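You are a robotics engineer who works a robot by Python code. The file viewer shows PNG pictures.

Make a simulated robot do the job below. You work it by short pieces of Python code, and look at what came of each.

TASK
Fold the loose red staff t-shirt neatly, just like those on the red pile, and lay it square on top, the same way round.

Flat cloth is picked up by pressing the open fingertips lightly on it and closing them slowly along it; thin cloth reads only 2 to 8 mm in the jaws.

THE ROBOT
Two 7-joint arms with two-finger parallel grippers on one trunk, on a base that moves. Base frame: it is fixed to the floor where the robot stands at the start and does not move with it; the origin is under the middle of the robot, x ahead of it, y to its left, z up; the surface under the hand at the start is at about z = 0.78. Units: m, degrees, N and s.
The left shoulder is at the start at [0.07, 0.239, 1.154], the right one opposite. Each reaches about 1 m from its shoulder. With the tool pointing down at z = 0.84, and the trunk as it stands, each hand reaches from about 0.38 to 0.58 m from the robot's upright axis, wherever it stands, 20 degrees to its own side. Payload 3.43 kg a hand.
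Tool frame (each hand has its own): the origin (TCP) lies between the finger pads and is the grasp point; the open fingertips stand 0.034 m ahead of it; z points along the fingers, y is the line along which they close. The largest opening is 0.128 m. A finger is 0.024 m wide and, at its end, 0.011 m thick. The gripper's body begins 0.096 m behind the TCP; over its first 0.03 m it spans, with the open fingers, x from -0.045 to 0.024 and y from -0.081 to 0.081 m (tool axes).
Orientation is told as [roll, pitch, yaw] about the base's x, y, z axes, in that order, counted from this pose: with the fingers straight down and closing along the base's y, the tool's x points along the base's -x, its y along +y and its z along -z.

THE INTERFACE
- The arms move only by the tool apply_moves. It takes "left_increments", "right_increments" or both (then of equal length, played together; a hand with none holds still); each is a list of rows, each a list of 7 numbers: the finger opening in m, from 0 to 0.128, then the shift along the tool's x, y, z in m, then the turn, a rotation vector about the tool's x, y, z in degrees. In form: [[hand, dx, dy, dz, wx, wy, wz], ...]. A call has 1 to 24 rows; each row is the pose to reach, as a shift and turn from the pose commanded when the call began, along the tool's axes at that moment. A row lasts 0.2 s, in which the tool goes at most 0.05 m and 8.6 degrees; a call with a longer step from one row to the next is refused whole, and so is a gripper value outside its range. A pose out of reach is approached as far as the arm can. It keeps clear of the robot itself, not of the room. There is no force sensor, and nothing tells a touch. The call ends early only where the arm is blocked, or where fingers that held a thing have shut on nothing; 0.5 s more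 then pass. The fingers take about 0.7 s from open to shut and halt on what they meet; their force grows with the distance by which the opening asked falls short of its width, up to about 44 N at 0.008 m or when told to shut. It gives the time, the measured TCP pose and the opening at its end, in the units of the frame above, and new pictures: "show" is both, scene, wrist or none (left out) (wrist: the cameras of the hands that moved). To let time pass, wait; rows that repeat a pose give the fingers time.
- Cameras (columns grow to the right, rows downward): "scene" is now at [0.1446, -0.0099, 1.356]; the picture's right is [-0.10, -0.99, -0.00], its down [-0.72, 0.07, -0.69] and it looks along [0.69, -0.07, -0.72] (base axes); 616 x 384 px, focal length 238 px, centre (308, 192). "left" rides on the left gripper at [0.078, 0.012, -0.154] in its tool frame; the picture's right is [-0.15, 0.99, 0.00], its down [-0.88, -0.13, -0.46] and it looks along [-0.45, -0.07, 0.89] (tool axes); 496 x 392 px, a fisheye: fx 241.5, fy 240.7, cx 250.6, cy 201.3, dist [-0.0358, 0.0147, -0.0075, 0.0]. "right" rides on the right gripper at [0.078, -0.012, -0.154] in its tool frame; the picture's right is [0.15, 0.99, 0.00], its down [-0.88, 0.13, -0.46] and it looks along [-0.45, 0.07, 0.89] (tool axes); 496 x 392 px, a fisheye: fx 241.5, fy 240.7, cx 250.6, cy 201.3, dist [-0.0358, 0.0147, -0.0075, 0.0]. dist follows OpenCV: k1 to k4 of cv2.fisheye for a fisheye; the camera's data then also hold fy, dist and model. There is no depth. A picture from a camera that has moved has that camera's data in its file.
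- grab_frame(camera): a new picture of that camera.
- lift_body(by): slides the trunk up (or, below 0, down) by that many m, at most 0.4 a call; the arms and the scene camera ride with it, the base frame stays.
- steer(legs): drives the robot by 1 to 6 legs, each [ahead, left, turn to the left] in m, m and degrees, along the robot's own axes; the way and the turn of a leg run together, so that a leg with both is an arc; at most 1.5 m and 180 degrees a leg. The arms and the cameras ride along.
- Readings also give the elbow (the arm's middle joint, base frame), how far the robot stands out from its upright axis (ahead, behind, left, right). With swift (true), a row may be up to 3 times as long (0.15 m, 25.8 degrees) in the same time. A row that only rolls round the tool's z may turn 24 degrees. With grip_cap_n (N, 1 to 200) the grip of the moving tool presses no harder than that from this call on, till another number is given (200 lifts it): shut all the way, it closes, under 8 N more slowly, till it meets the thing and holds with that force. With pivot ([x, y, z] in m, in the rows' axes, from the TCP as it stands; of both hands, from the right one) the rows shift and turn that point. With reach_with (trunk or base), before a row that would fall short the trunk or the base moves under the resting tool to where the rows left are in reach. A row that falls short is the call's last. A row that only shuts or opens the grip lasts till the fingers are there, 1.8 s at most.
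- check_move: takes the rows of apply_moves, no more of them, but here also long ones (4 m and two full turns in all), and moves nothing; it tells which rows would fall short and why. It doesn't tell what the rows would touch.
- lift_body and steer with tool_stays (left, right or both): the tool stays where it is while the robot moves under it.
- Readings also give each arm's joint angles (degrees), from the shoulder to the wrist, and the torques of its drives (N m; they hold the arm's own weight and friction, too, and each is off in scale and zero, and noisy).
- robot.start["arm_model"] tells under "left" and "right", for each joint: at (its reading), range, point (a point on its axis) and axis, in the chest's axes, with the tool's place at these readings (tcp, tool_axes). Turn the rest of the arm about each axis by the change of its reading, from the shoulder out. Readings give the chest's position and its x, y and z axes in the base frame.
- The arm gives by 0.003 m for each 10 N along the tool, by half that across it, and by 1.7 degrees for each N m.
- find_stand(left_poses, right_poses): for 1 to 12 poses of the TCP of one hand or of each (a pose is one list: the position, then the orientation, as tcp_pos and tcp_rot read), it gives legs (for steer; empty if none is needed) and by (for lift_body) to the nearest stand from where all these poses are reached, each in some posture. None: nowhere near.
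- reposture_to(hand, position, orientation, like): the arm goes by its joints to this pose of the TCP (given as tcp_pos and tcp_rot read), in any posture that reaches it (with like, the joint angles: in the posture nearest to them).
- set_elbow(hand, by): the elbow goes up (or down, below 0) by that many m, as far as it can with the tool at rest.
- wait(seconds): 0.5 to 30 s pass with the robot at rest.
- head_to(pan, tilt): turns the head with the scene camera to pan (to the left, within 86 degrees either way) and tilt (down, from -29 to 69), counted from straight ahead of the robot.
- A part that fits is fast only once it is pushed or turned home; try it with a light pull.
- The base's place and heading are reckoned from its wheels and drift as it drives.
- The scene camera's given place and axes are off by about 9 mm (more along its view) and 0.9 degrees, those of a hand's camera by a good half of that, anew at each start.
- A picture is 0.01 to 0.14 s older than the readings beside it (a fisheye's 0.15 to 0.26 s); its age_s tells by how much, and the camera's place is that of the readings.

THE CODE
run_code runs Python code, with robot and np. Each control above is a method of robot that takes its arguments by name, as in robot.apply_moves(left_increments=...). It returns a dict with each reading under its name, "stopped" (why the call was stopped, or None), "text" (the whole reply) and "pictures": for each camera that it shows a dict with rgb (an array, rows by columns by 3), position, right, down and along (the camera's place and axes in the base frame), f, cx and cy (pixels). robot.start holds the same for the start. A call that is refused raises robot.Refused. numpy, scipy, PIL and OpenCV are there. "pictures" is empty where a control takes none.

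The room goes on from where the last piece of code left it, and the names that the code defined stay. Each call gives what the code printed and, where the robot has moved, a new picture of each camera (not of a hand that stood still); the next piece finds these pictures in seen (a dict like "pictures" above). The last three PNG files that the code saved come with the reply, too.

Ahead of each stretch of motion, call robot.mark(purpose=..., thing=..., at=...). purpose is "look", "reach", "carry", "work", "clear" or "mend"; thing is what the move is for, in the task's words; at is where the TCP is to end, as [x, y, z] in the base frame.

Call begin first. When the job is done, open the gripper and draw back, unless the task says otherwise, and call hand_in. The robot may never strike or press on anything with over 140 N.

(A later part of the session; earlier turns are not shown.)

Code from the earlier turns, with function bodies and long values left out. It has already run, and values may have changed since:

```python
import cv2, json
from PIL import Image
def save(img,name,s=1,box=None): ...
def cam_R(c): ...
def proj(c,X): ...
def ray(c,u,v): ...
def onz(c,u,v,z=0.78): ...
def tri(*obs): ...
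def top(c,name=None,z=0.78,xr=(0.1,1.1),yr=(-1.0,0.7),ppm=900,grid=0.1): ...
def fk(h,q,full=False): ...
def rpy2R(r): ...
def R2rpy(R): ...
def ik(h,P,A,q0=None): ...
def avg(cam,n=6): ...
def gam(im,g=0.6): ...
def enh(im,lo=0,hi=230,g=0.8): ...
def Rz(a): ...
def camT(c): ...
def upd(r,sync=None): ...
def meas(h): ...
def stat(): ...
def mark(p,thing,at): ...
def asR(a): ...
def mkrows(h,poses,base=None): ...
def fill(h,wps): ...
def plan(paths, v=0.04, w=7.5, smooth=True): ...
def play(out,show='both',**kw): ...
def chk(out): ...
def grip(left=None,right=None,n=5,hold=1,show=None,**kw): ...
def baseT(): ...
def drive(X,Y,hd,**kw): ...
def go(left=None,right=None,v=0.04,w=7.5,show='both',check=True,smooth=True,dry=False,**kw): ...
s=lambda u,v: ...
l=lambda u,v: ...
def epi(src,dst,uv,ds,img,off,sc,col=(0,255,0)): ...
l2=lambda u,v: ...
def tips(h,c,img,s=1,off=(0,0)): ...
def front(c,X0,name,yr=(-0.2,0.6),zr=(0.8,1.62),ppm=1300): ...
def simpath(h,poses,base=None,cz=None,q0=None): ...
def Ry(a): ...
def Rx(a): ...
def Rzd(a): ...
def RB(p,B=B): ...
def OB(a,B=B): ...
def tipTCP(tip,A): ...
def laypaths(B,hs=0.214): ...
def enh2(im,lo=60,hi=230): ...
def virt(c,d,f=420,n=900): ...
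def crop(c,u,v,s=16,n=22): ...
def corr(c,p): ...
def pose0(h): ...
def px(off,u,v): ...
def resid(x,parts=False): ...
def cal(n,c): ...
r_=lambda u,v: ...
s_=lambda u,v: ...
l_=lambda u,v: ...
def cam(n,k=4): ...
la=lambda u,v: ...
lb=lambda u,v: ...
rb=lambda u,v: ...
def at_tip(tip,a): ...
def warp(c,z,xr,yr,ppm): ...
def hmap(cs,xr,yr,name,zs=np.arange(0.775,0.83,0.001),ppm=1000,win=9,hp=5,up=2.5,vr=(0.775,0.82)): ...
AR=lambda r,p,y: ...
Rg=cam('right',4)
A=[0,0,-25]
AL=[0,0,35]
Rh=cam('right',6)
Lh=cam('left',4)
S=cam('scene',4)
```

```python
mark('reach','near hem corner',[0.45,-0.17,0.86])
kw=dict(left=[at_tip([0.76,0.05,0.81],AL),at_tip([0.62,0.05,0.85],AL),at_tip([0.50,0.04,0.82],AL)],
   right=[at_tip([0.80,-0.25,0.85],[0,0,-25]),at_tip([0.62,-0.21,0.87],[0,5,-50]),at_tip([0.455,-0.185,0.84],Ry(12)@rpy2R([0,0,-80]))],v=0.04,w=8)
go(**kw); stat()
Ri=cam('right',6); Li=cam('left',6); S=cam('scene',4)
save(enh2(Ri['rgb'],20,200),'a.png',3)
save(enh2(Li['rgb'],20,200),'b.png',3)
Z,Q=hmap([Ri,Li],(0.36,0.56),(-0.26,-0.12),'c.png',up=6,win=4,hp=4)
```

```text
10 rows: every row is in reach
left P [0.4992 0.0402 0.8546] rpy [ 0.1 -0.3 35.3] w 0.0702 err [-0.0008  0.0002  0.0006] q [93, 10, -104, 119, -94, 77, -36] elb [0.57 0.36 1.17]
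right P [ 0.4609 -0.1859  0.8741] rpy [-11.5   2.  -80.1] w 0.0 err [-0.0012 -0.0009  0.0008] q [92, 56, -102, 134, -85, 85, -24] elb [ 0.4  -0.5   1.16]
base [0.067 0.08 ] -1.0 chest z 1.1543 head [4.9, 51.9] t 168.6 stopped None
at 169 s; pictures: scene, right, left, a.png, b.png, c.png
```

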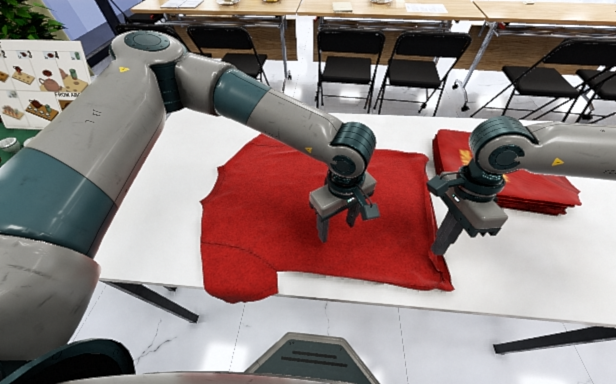

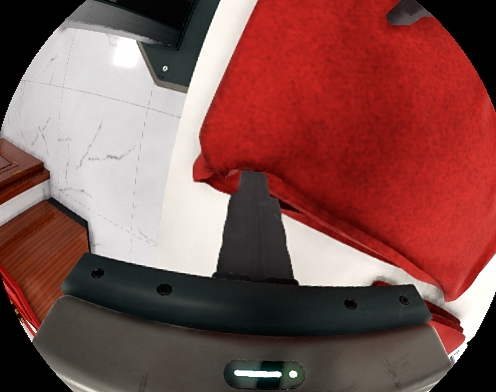

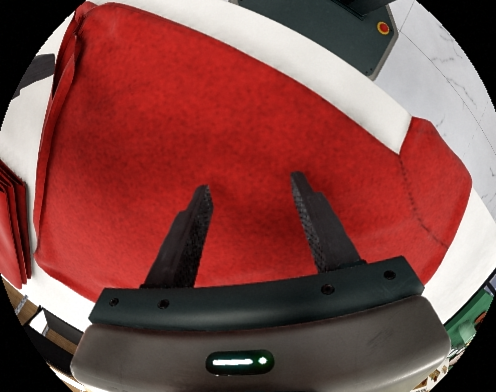

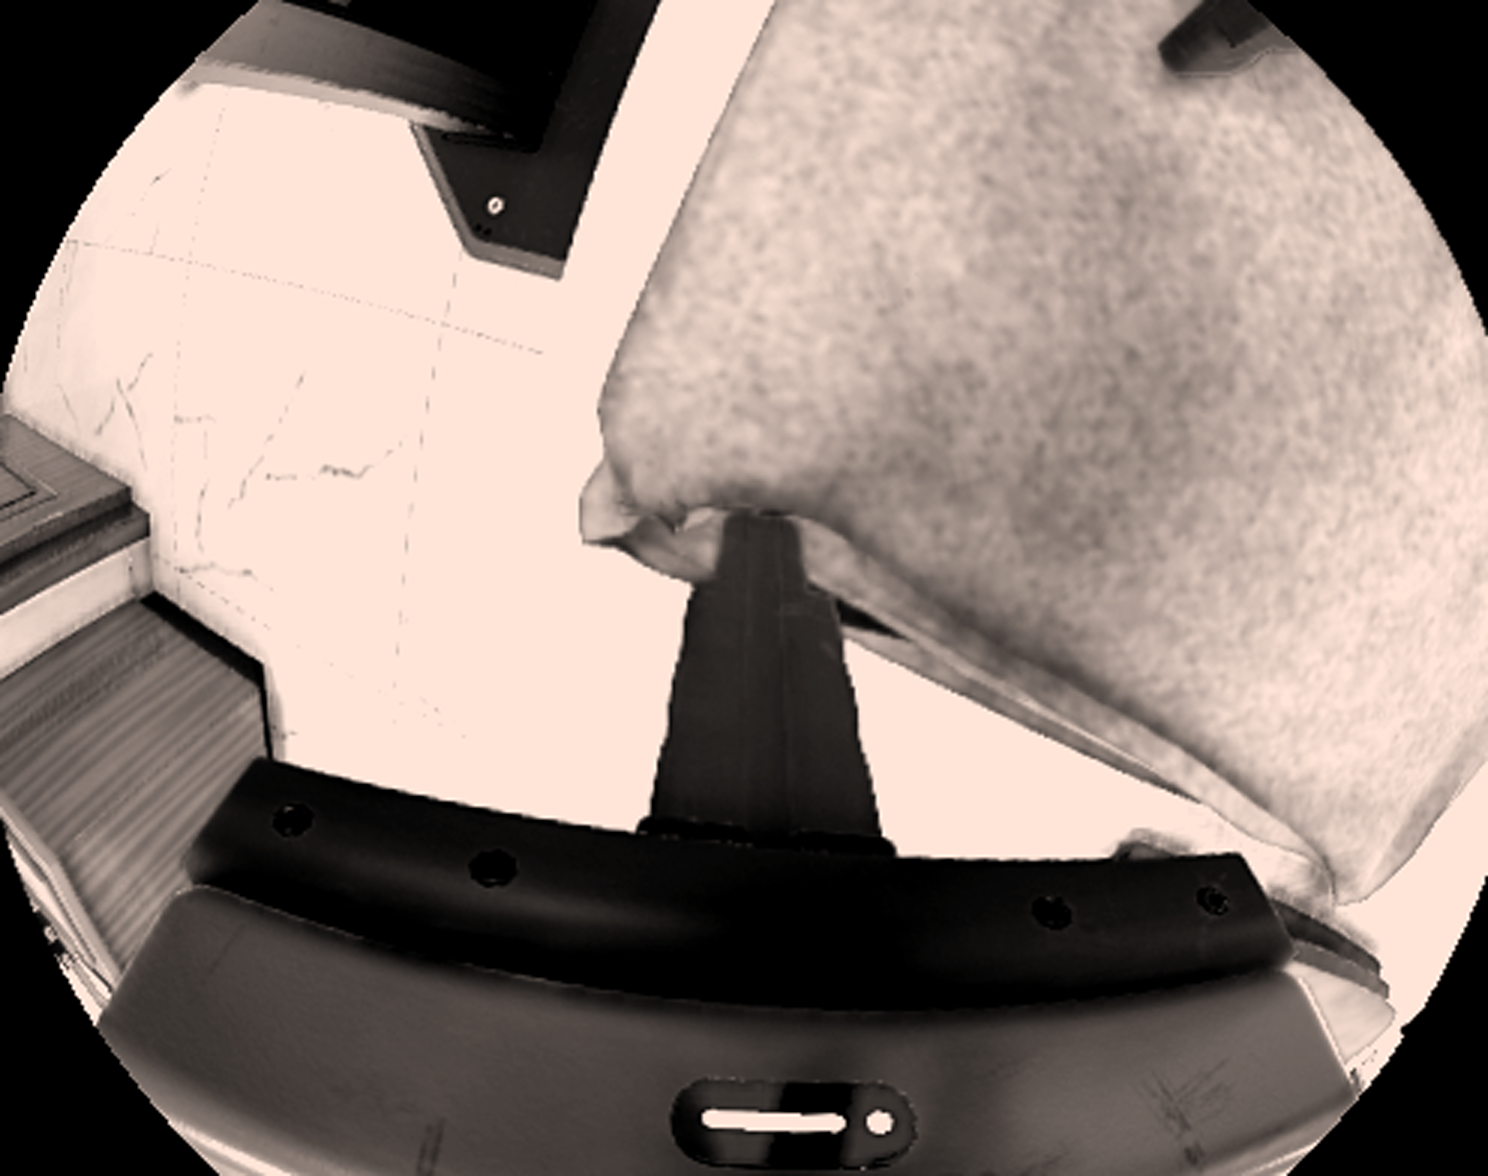

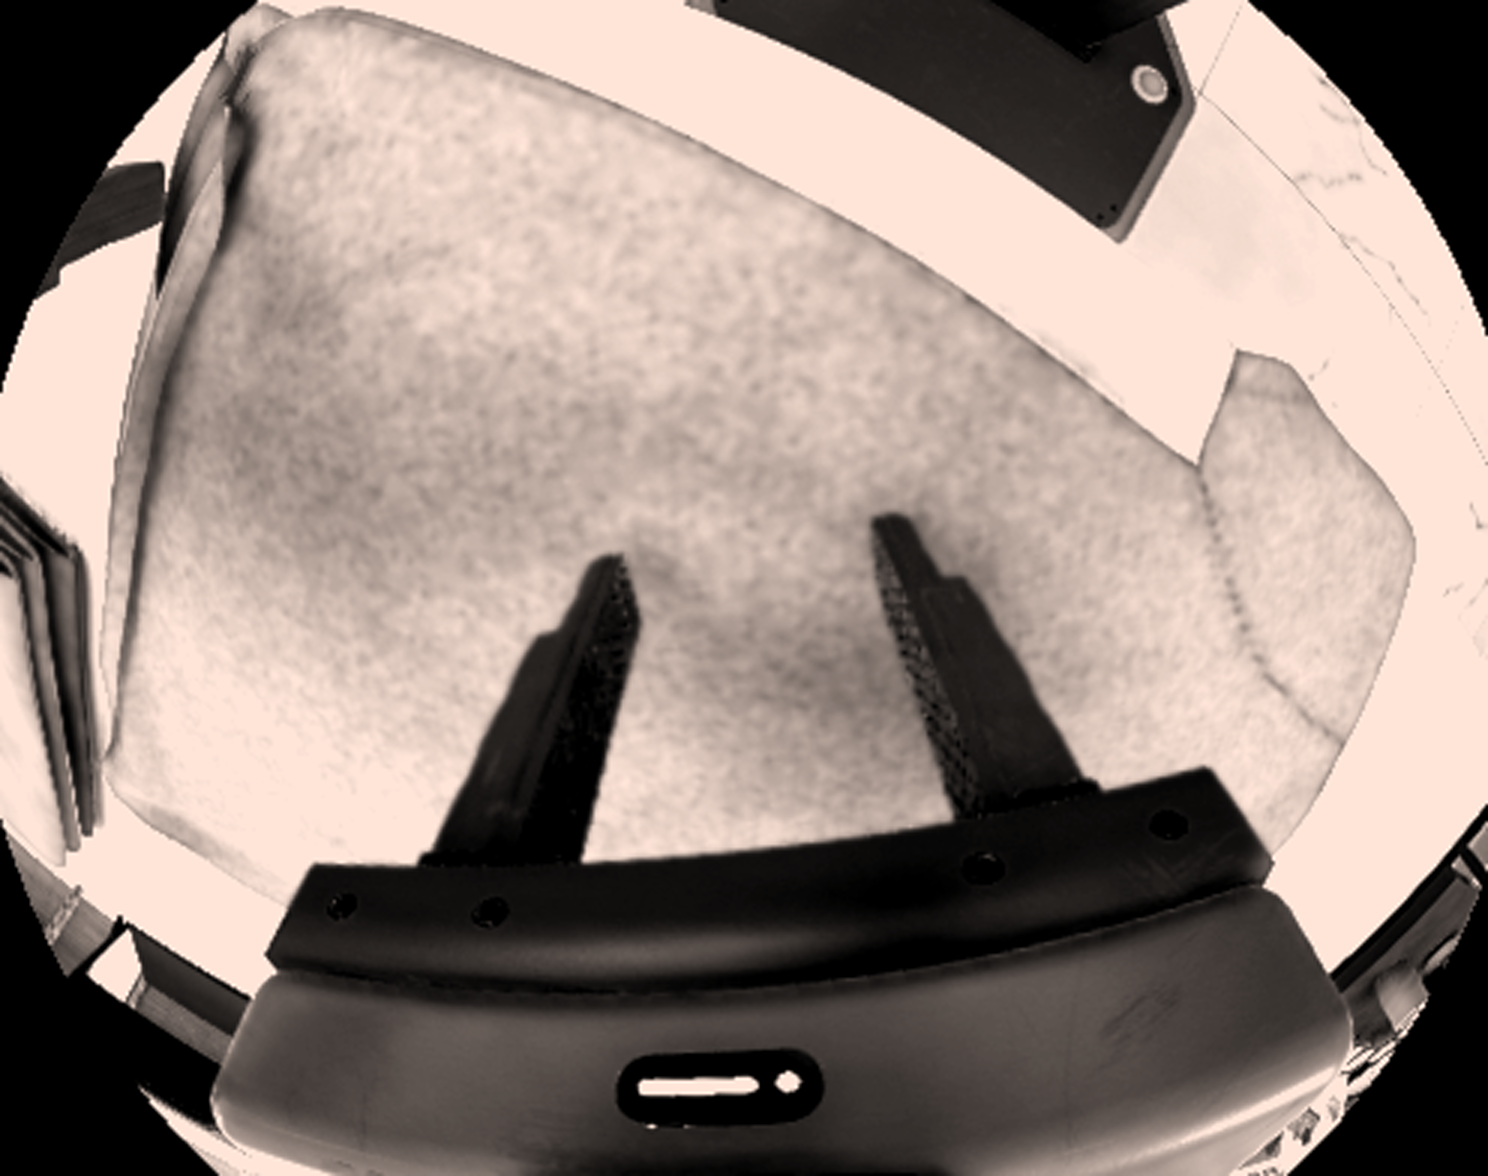

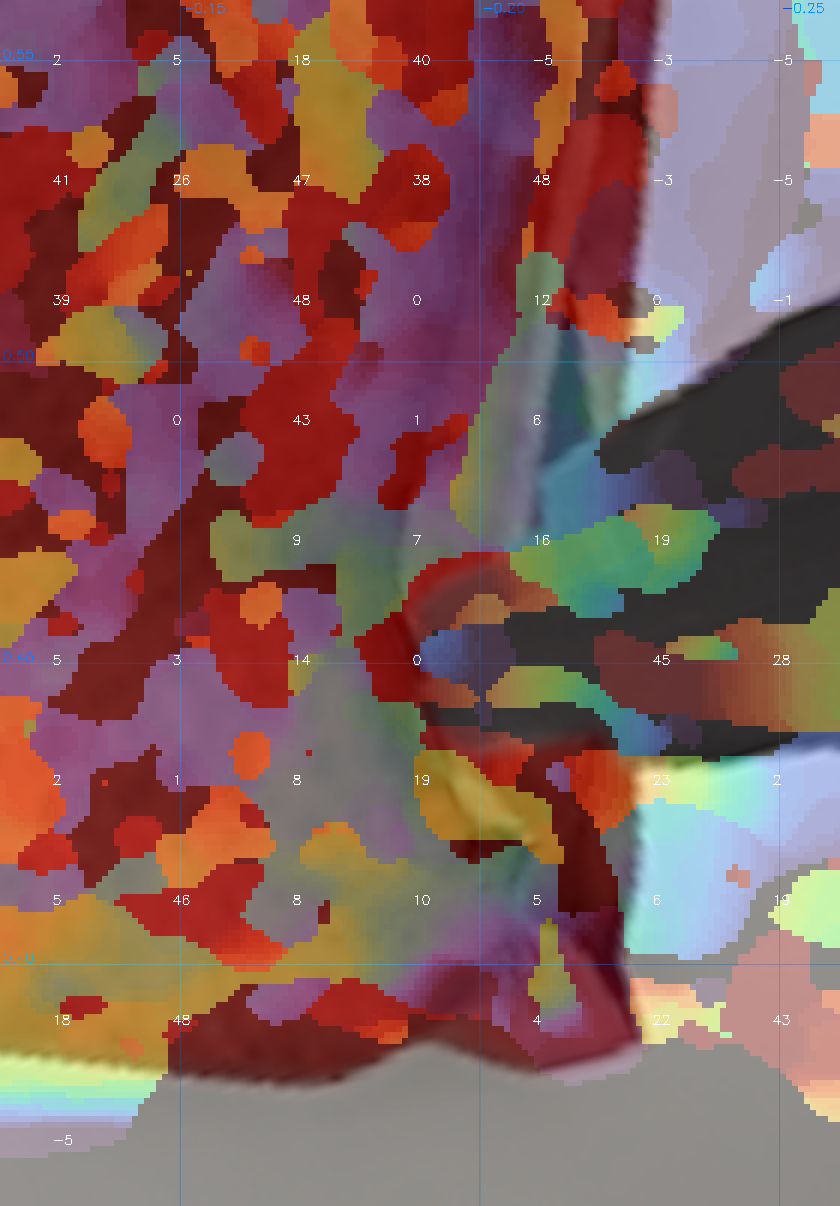

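```python
mark('work','near hem corner',[0.425,-0.275,0.816])
A=[0,0,-95]
go(left=[at_tip([0.485,0.04,0.795],AL),at_tip([0.485,0.04,0.779],AL)],right=[at_tip([0.453,-0.15,0.808],A)+(0.035,),at_tip([0.453,-0.15,0.7835],A)],v=[0.03,0.012],show=None); stat()
go(right=[at_tip([0.44,-0.21,0.7828],A),at_tip([0.425,-0.275,0.7825],A),at_tip([0.44,-0.275,0.83],A)],v=[0.014,0.014,0.025]); stat()
Ri=cam('right',6); Li=cam('left',4); S=cam('scene',4)
save(enh2(Ri['rgb'],20,200),'a.png',3)
top(S,'c.png',z=0.783,xr=(0.3,1.05),yr=(-0.3,0.6),ppm=1400)
```

```text
5 rows: every row is in reach
left P [0.4841 0.0396 0.8163] rpy [ 0.1 -0.2 35.2] w 0.0702 err [-0.0009 -0.0004  0.0033] q [90, 10, -107, 120, -99, 76, -33] elb [0.57 0.35 1.14]
right P [ 0.4518 -0.1506  0.8187] rpy [  0.1   0.1 -94.8] w 0.0351 err [-0.0012 -0.0006  0.0012] q [85, 52, -105, 141, -107, 80, 6] elb [ 0.42 -0.48  1.12]
base [0.067 0.08 ] -1.0 chest z 1.1531 head [4.9, 51.9] t 170.6 stopped None
12 rows: every row is in reach
left P [0.4841 0.0395 0.8163] rpy [ 0.1 -0.2 35.3] w 0.0702 err [-0.0009 -0.0005  0.0033] q [90, 10, -107, 119, -99, 76, -33] elb [0.57 0.35 1.14]
right P [ 0.439  -0.2755  0.8648] rpy [  0.2   0.2 -94.8] w 0.0351 err [-0.001  -0.0005  0.0008] q [91, 75, -103, 142, -99, 82, -19] elb [ 0.27 -0.57  1.15]
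base [0.067 0.08 ] -1.0 chest z 1.1535 head [4.9, 51.9] t 173.6 stopped None
at 174 s; pictures: scene, right, left, a.png, c.png
```

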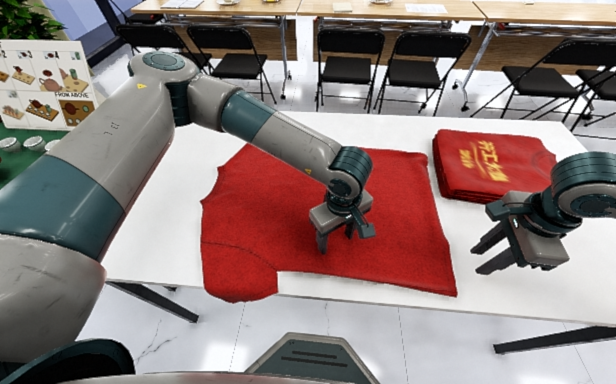

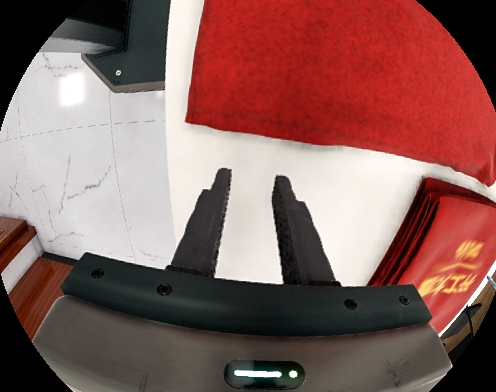

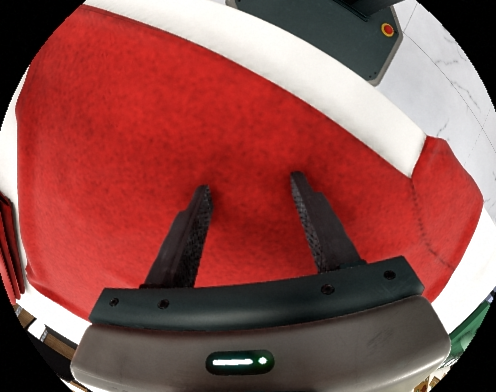

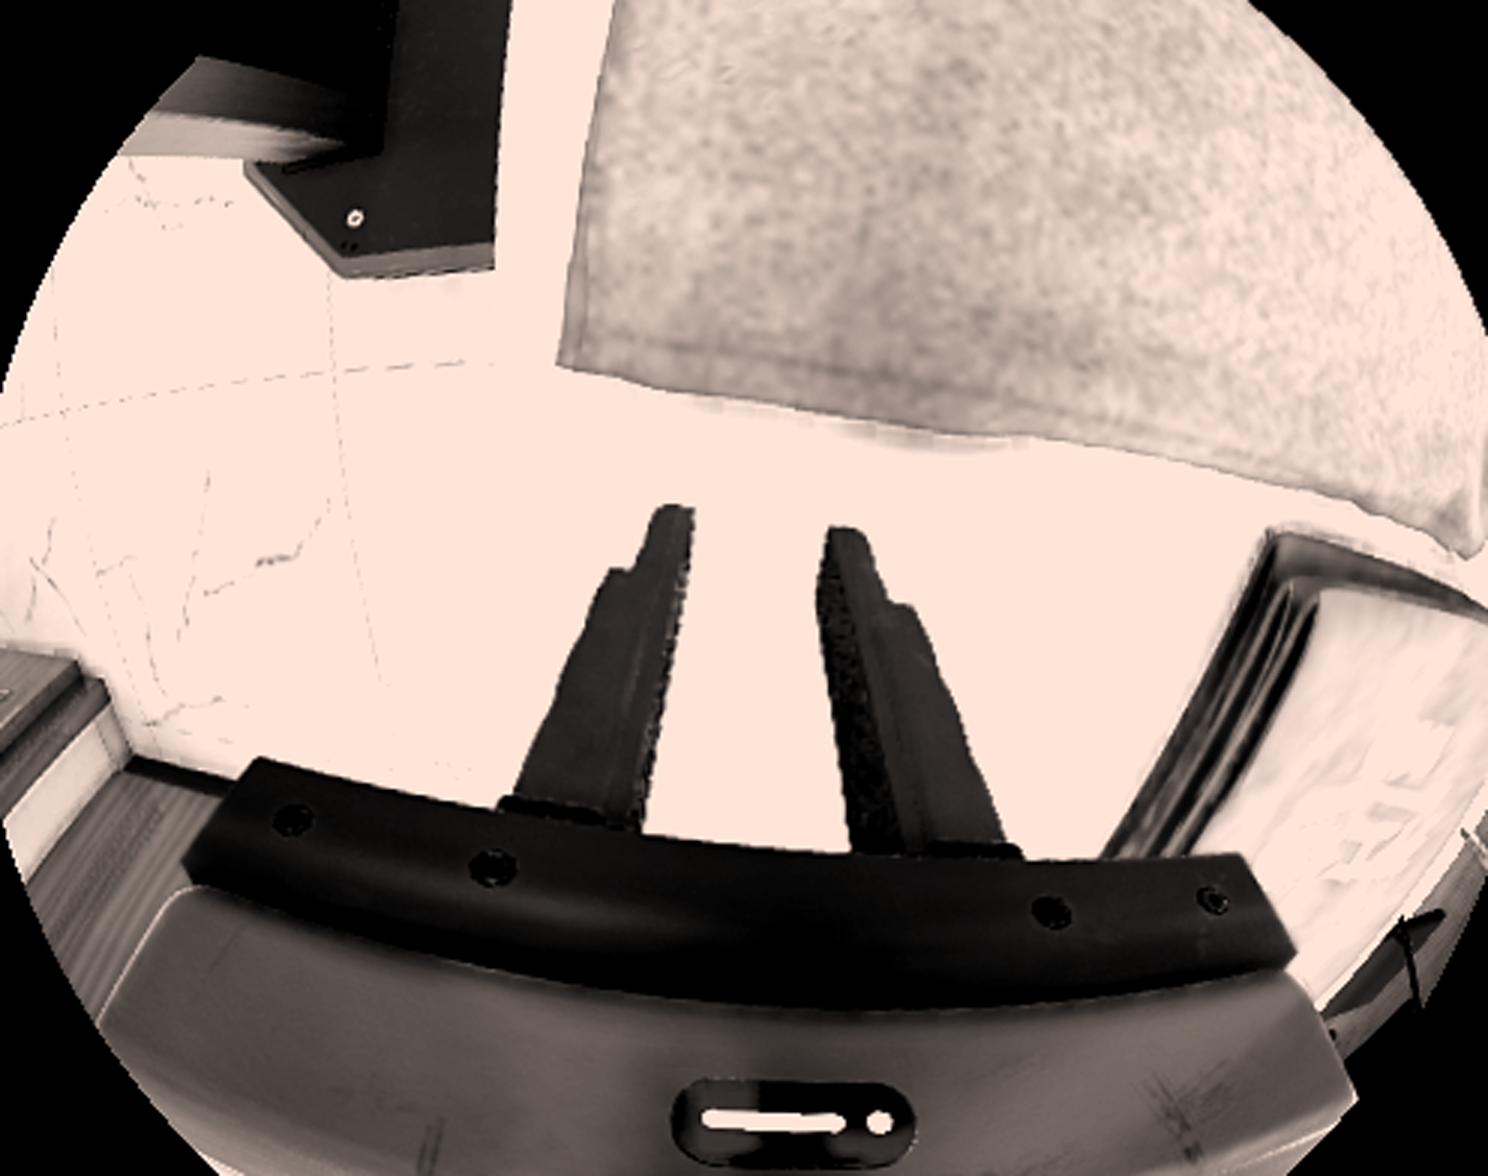

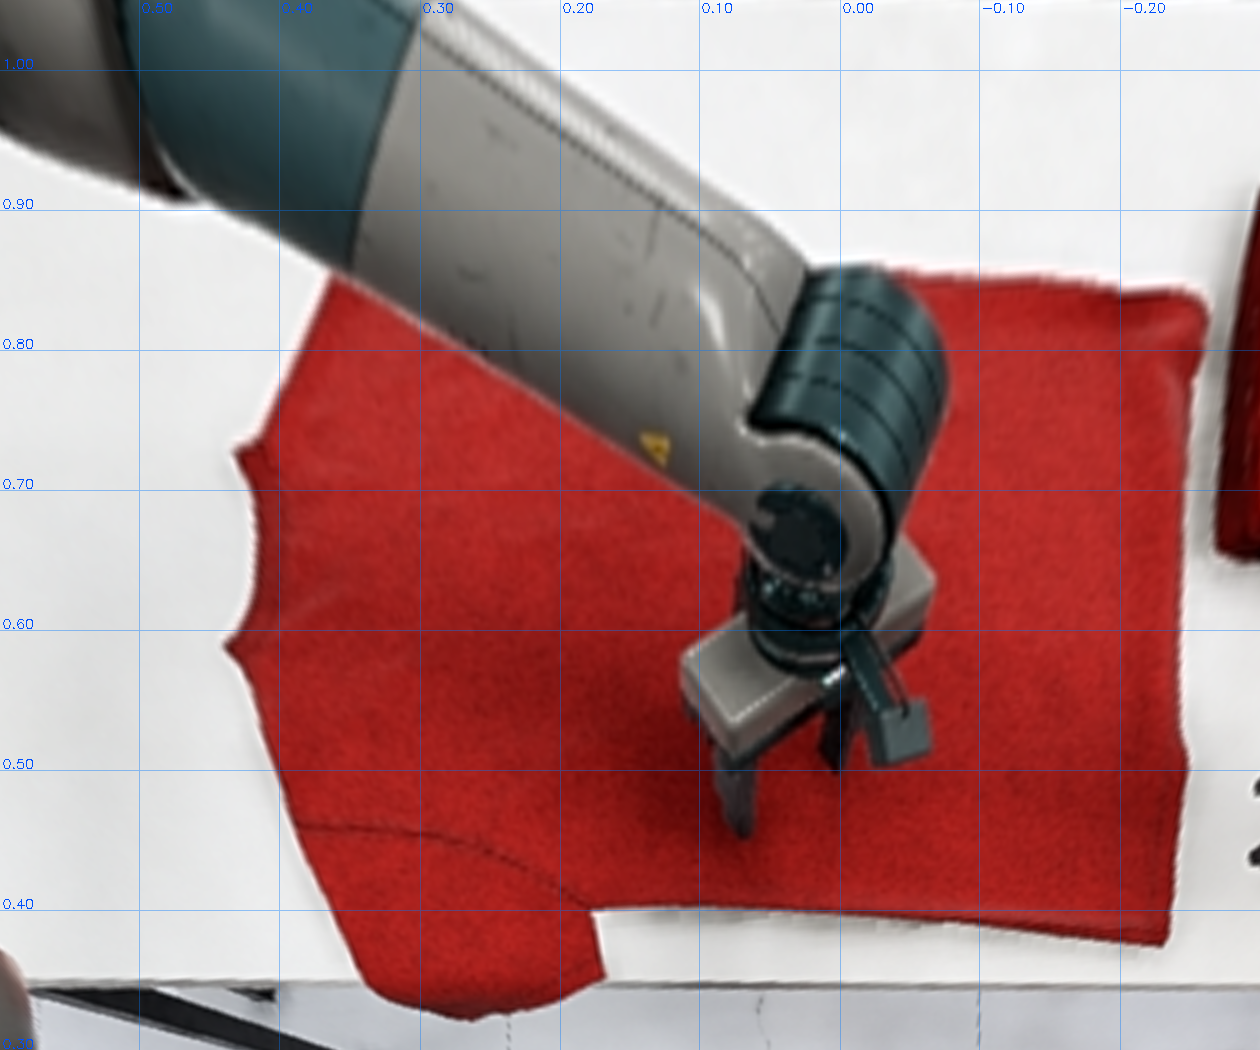

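```python
mark('reach','far sleeve and far hem corner',[0.985,0.245,0.82])
b0=baseT()
go(left=[at_tip([0.49,0.045,0.82],AL),at_tip(RB([0.56,0.12,0.88],b0),OB([0,0,60],b0)),at_tip(RB([0.71,0.27,0.89],b0),OB([0,0,90],b0))+(0.05,)],
   right=[at_tip([0.46,-0.27,0.86],A),at_tip(RB([0.48,-0.29,0.90],b0),OB([0,0,-90],b0)),at_tip(RB([0.59,-0.2,0.90],b0),OB([0,0,-90],b0))+(0.05,)],v=0.04,w=8,show=None)
S0=cam('scene',4)
r=drive(0.24,0.02,-4); stat()
S=cam('scene',6); Lj=cam('left',6); Rj=cam('right',6)
top(S,'a.png',z=0.783,xr=(0.3,1.1),yr=(-0.4,0.55),ppm=1300)
Image.fromarray(gam(np.hstack([top(Lj,z=0.783,xr=(0.7,1.1),yr=(0.0,0.45),ppm=1700,grid=0.05),top(Rj,z=0.783,xr=(0.7,1.1),yr=(-0.35,0.05),ppm=1700,grid=0.05)]),0.7)).save('b.png')
```

```text
12 rows: every row is in reach
left P [0.972  0.2385 0.9248] rpy [ 0.2  0.  85.7] w 0.0502 err [0. 0. 0.] q [98, 36, -102, 79, -82, 84, -48] elb [0.71 0.46 1.2 ]
right P [ 0.8191 -0.2213  0.9345] rpy [  0.    0.  -93.9] w 0.0499 err [0. 0. 0.] q [98, 41, -97, 107, -86, 86, -24] elb [ 0.63 -0.5   1.2 ]
base [0.249 0.019] -4.0 chest z 1.1527 head [4.9, 51.9] t 179.8 stopped None
at 180 s; pictures: scene, right, left, a.png, b.png
```

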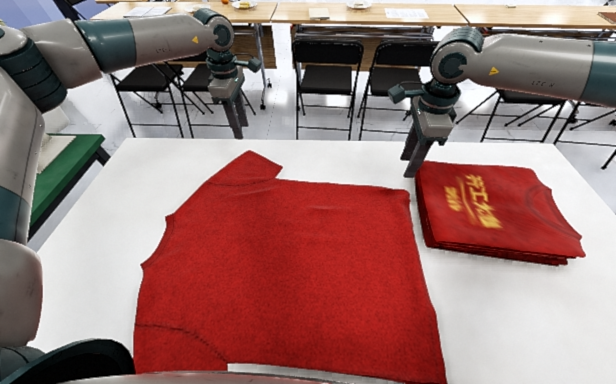

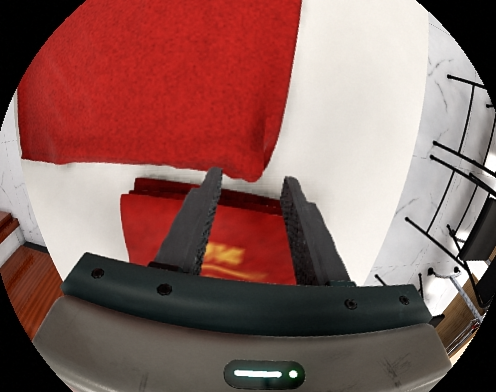

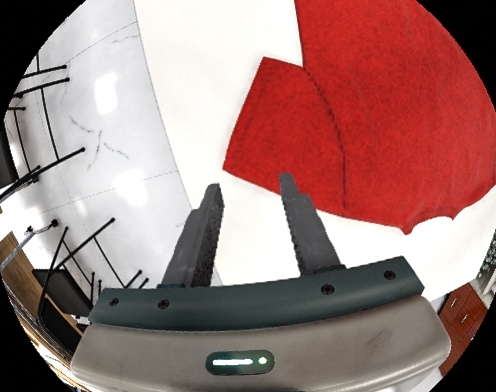

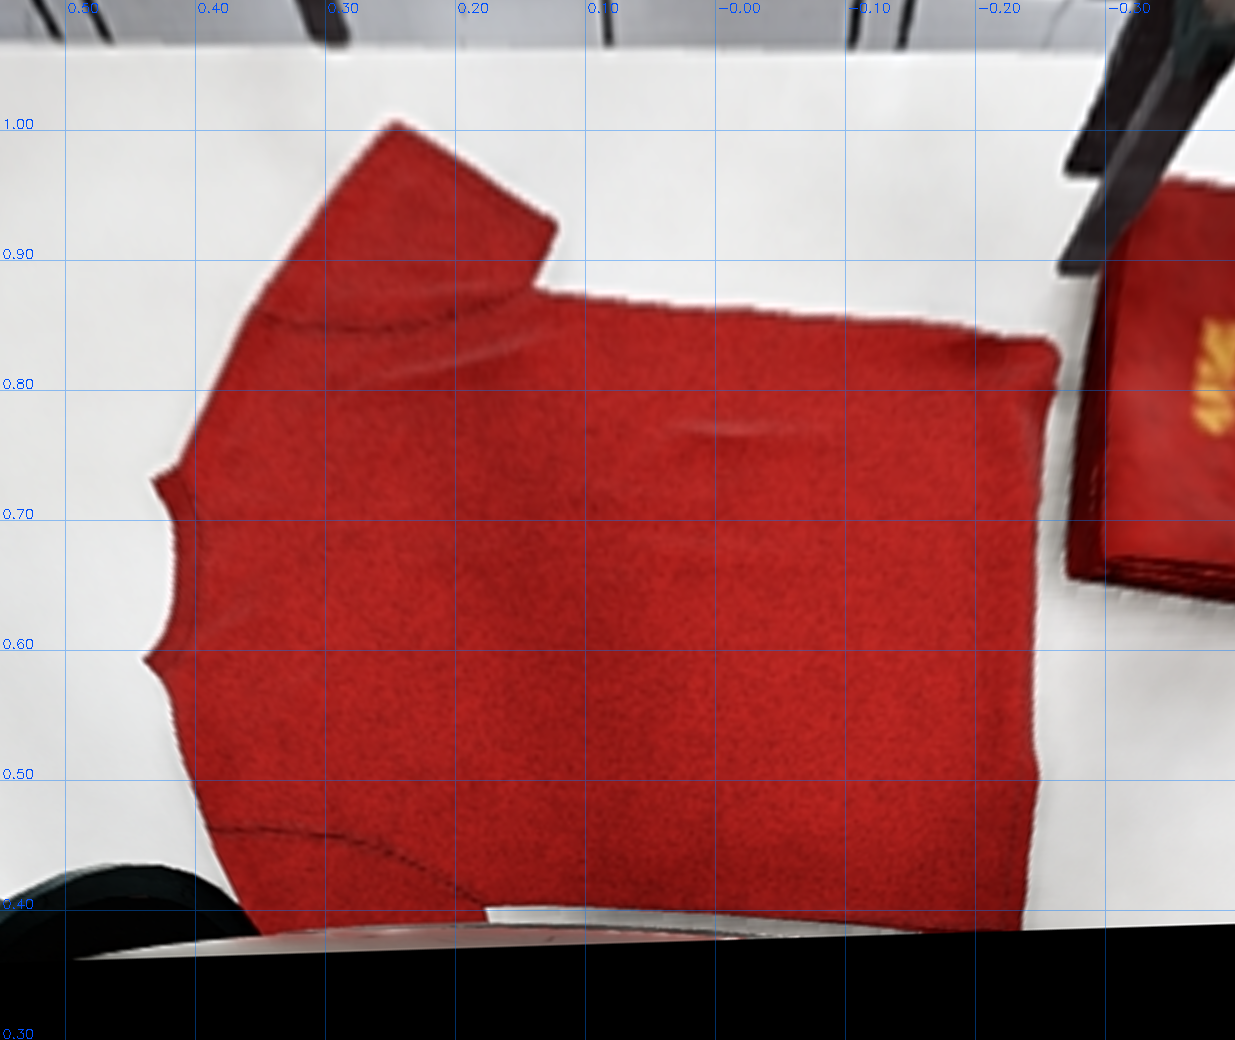

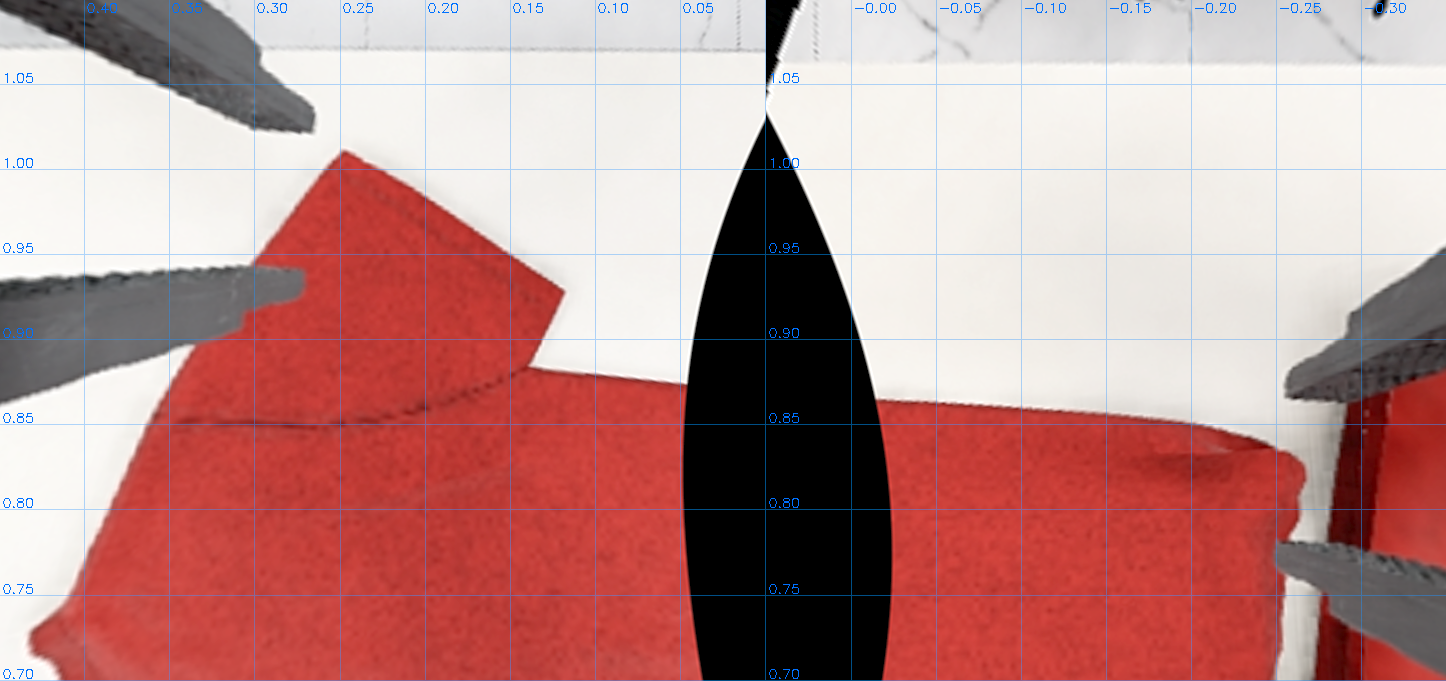

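```python
AL=[0,0,86]; AR=[0,0,-94]
gL=np.array([0.989,0.238]); gR=np.array([0.825,-0.241])
go(left=[at_tip([*gL,0.805],AL),at_tip([*gL,0.7792],AL)],right=[at_tip([*gR,0.805],AR),at_tip([*gR,0.7792],AR)],v=[0.035,0.012],show=None); stat()
grip(left=0.0,right=0.0,n=8,hold=1); stat()
Lk=cam('left',3); Rk=cam('right',3)
Image.fromarray(np.hstack([cv2.resize(gam(c['rgb'],0.6)[90:290,150:350],None,fx=3.5,fy=3.5,interpolation=cv2.INTER_CUBIC) for c in(Lk,Rk)])).save('a.png')
```

```text
5 rows: every row is in reach
left P [0.9884 0.2385 0.8163] rpy [-0.1  0.  86.3] w 0.0502 err [-0.0006  0.0005  0.0031] q [88, 33, -103, 72, -87, 76, -51] elb [0.72 0.44 1.14]
right P [ 0.8245 -0.2408  0.8171] rpy [ -0.    0.1 -93.9] w 0.0499 err [-0.0005  0.0002  0.0039] q [88, 42, -102, 104, -95, 77, -27] elb [ 0.62 -0.51  1.13]
base [0.249 0.019] -4.0 chest z 1.1532 head [4.9, 51.9] t 181.3 stopped None
left P [0.9883 0.2379 0.8163] rpy [ 0.   0.1 86.3] w 0.0031 err [-0.0007 -0.0001  0.0031] q [88, 33, -103, 72, -87, 76, -51] elb [0.72 0.44 1.13]
right P [ 0.8241 -0.2402  0.817 ] rpy [ -0.2   0.2 -94.1] w 0.0065 err [-0.0009  0.0008  0.0038] q [88, 42, -102, 104, -95, 77, -27] elb [ 0.62 -0.51  1.13]
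base [0.249 0.019] -4.0 chest z 1.1529 head [4.9, 51.9] t 193.8 stopped None
at 194 s; pictures: scene, right, left, a.png
```

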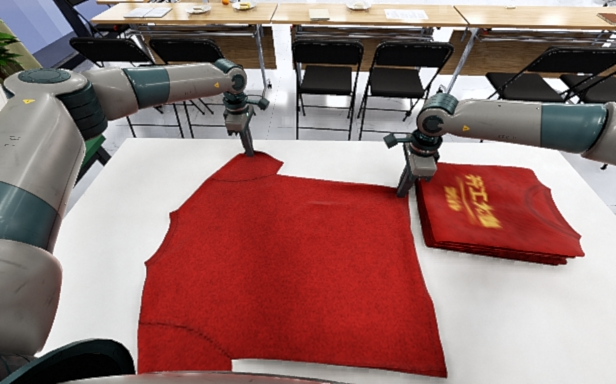

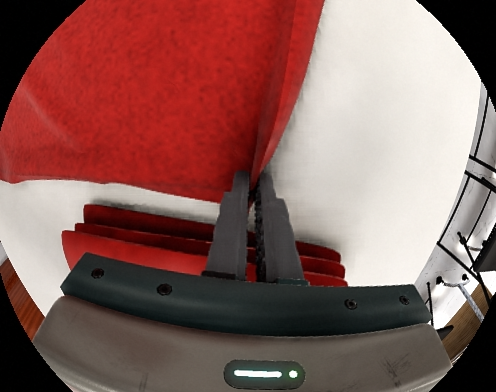

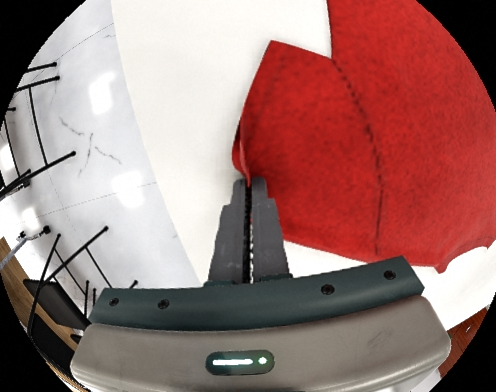

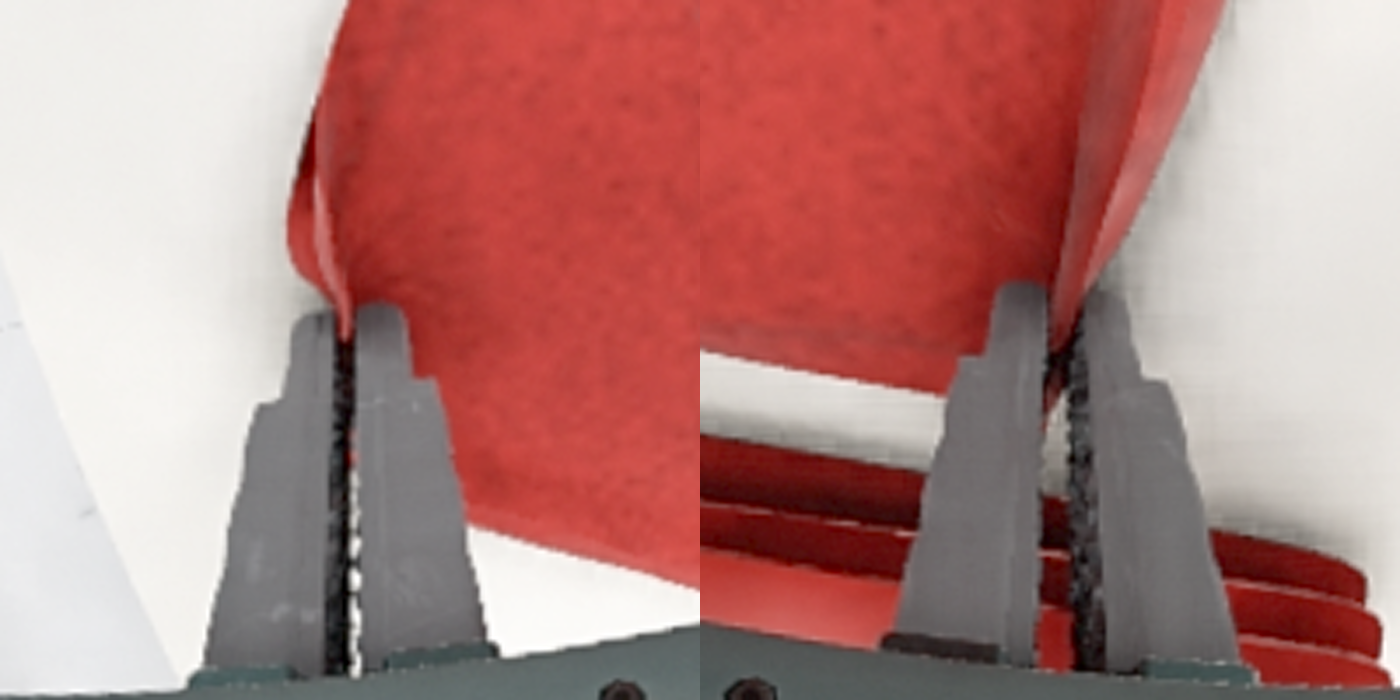

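```python
mark('work','far side of the t-shirt',[1.03,0.265,0.83])
d=np.array([0.046,0.024])
go(left=[at_tip([*(gL+d*0.2),0.79],AL),at_tip([*(gL+d),0.795],AL)],right=[at_tip([*(gR+d*0.2),0.79],AR),at_tip([*(gR+d),0.795],AR)],v=0.014); stat()
S=cam('scene',6); Lj=cam('left',4); Rj=cam('right',4)
top(S,'a.png',z=0.783,xr=(0.3,1.1),yr=(-0.4,0.55),ppm=1300)
top(Lj,'b.png',z=0.783,xr=(0.25,1.1),yr=(-0.4,0.55),ppm=1000)
```

```text
5 rows: every row is in reach
left P [1.0352 0.2636 0.8293] rpy [-0.1  0.2 86.2] w 0.0031 err [0.0002 0.0016 0.0003] q [88, 30, -102, 58, -85, 78, -62] elb [0.73 0.41 1.13]
right P [ 0.8707 -0.2165  0.8296] rpy [  0.2   0.2 -94.1] w 0.0034 err [-0.0003  0.0005  0.0006] q [88, 36, -100, 95, -93, 78, -30] elb [ 0.65 -0.47  1.14]
base [0.249 0.019] -4.0 chest z 1.1528 head [4.9, 51.9] t 196.1 stopped None
at 196 s; pictures: scene, right, left, a.png, b.png
```

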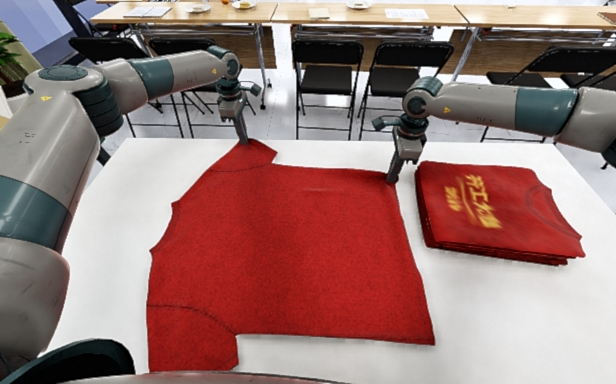

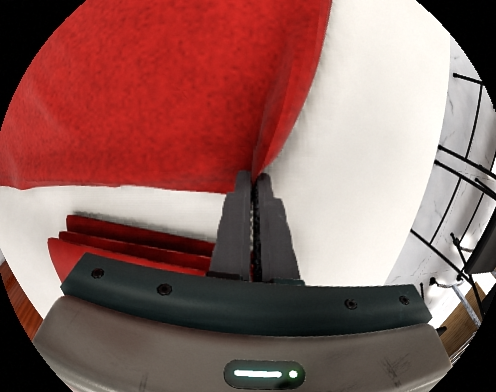

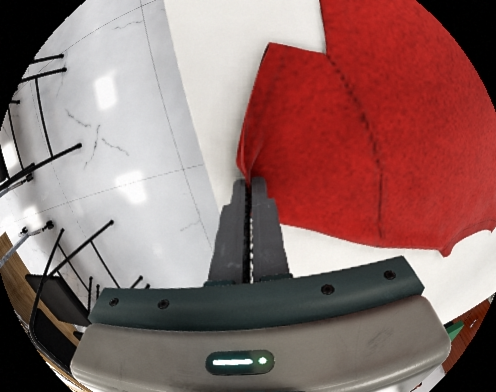

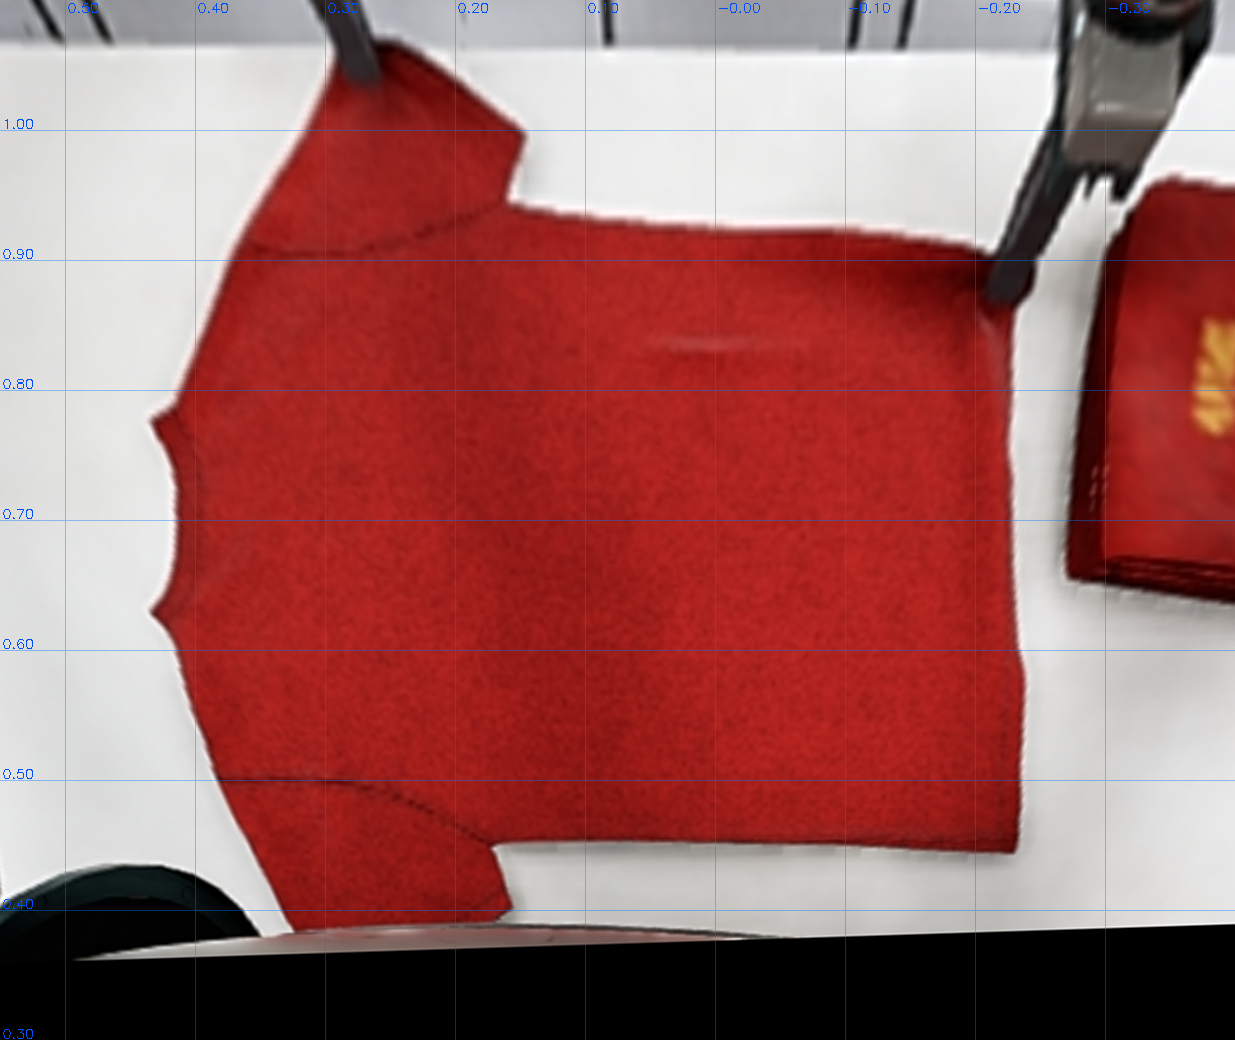

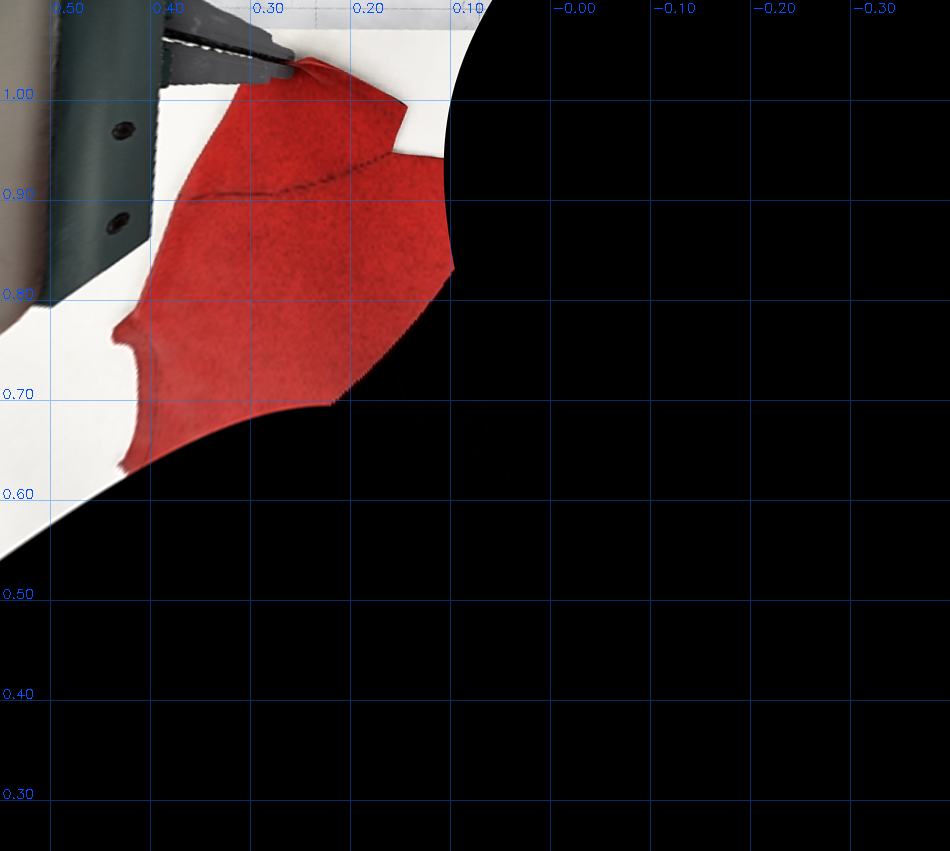

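```python
def arc(p0,p1,h,ths,z0=0.795,z1=0.795):
    p0=np.array(p0);p1=np.array(p1); out=[]
    for t in ths:
        s=(1-np.cos(np.radians(t)))/2; out.append([*(p0+(p1-p0)*s),z0+(z1-z0)*s+h*np.sin(np.radians(t))])
    return out
L0=gL+d+[0.028,0]; R0_=gR+d+[0.028,0]
L1_=[0.677,0.274]; R1_=[0.808,-0.214]
ths=[0,25,50,75,100,125,150,180]
pl=arc(L0,L1_,0.145,ths,z1=0.797); pr=arc(R0_,R1_,0.04,ths,z1=0.799)
tl=[0,-3,-6,-10,-14,-17,-18,-18]; tr=[0,-3,-8,-14,-20,-26,-31,-35]
mark('work','far side of the t-shirt',[0.667,0.274,0.83])
go(left=[at_tip(p,Ry(t)@asR(AL)) for p,t in zip(pl,tl)],right=[at_tip(p,Ry(t)@asR(AR)) for p,t in zip(pr,tr)],v=[0.014]+[0.028]*7); stat()
S=cam('scene',6); Lj=cam('left',4); Rj=cam('right',4)
top(S,'a.png',z=0.785,xr=(0.3,1.1),yr=(-0.4,0.55),ppm=1300)
```

```text
22 rows: left hand would fall short: row 18, 19, 20, 21, 22 (row 18: joint 4 at its end (1 is at the shoulder); short by 0.006 m and 0.0 degrees; the last pose is in reach with the trunk moved by 0.1 m; with reach_with the robot looks for a place from which the rows are in reach)
Traceback (most recent call last):
  File "code65", line 13, in <module>
    go(left=[at_tip(p,Ry(t)@asR(AL)) for p,t in zip(pl,tl)],right=[at_tip(p,Ry(t)@asR(AR)) for p,t in zip(pr,tr)],v=[0.014]+[0.028]*7); stat()
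    ~~^^^^^^^^^^^^^^^^^^^^^^^^^^^^^^^^^^^^^^^^^^^^^^^^^^^^^^^^^^^^^^^^^^^^^^^^^^^^^^^^^^^^^^^^^^^^^^^^^^^^^^^^^^^^^^^^^^^^^^^^^^^^^^^^
  File "code12", line 6, in go
    raise RuntimeError('NOT MOVED')
RuntimeError: NOT MOVED
at 196 s; pictures: scene
```

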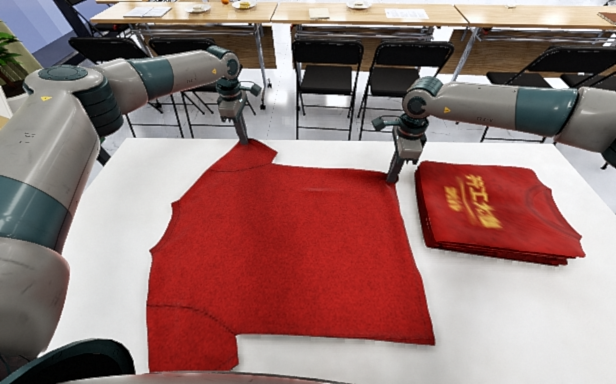

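```python
tl=[0,-2,-4,-6,-7,-7,-7,-8]
go(left=[at_tip(p,Ry(t)@asR(AL)) for p,t in zip(pl,tl)],right=[at_tip(p,Ry(t)@asR(AR)) for p,t in zip(pr,tr)],v=[0.014]+[0.028]*7); stat()
S=cam('scene',6); Lj=cam('left',4); Rj=cam('right',4)
top(S,'a.png',z=0.785,xr=(0.3,1.1),yr=(-0.4,0.55),ppm=1300)
```

```text
22 rows: every row is in reach
left P [0.6721 0.275  0.8304] rpy [-8.  -0.4 86.1] w 0.0031 err [-0.0002  0.001  -0.0003] q [91, 61, -111, 143, -114, 77, -5] elb [0.59 0.6  1.15]
right P [ 0.7888 -0.2125  0.8276] rpy [ 35.    2.4 -93.5] w 0.0031 err [0.0003 0.0015 0.0007] q [82, 47, -105, 133, -145, 78, 7] elb [ 0.59 -0.54  1.1 ]
base [0.249 0.019] -4.0 chest z 1.154 head [4.9, 51.9] t 201.1 stopped None
at 201 s; pictures: scene, right, left, a.png
```

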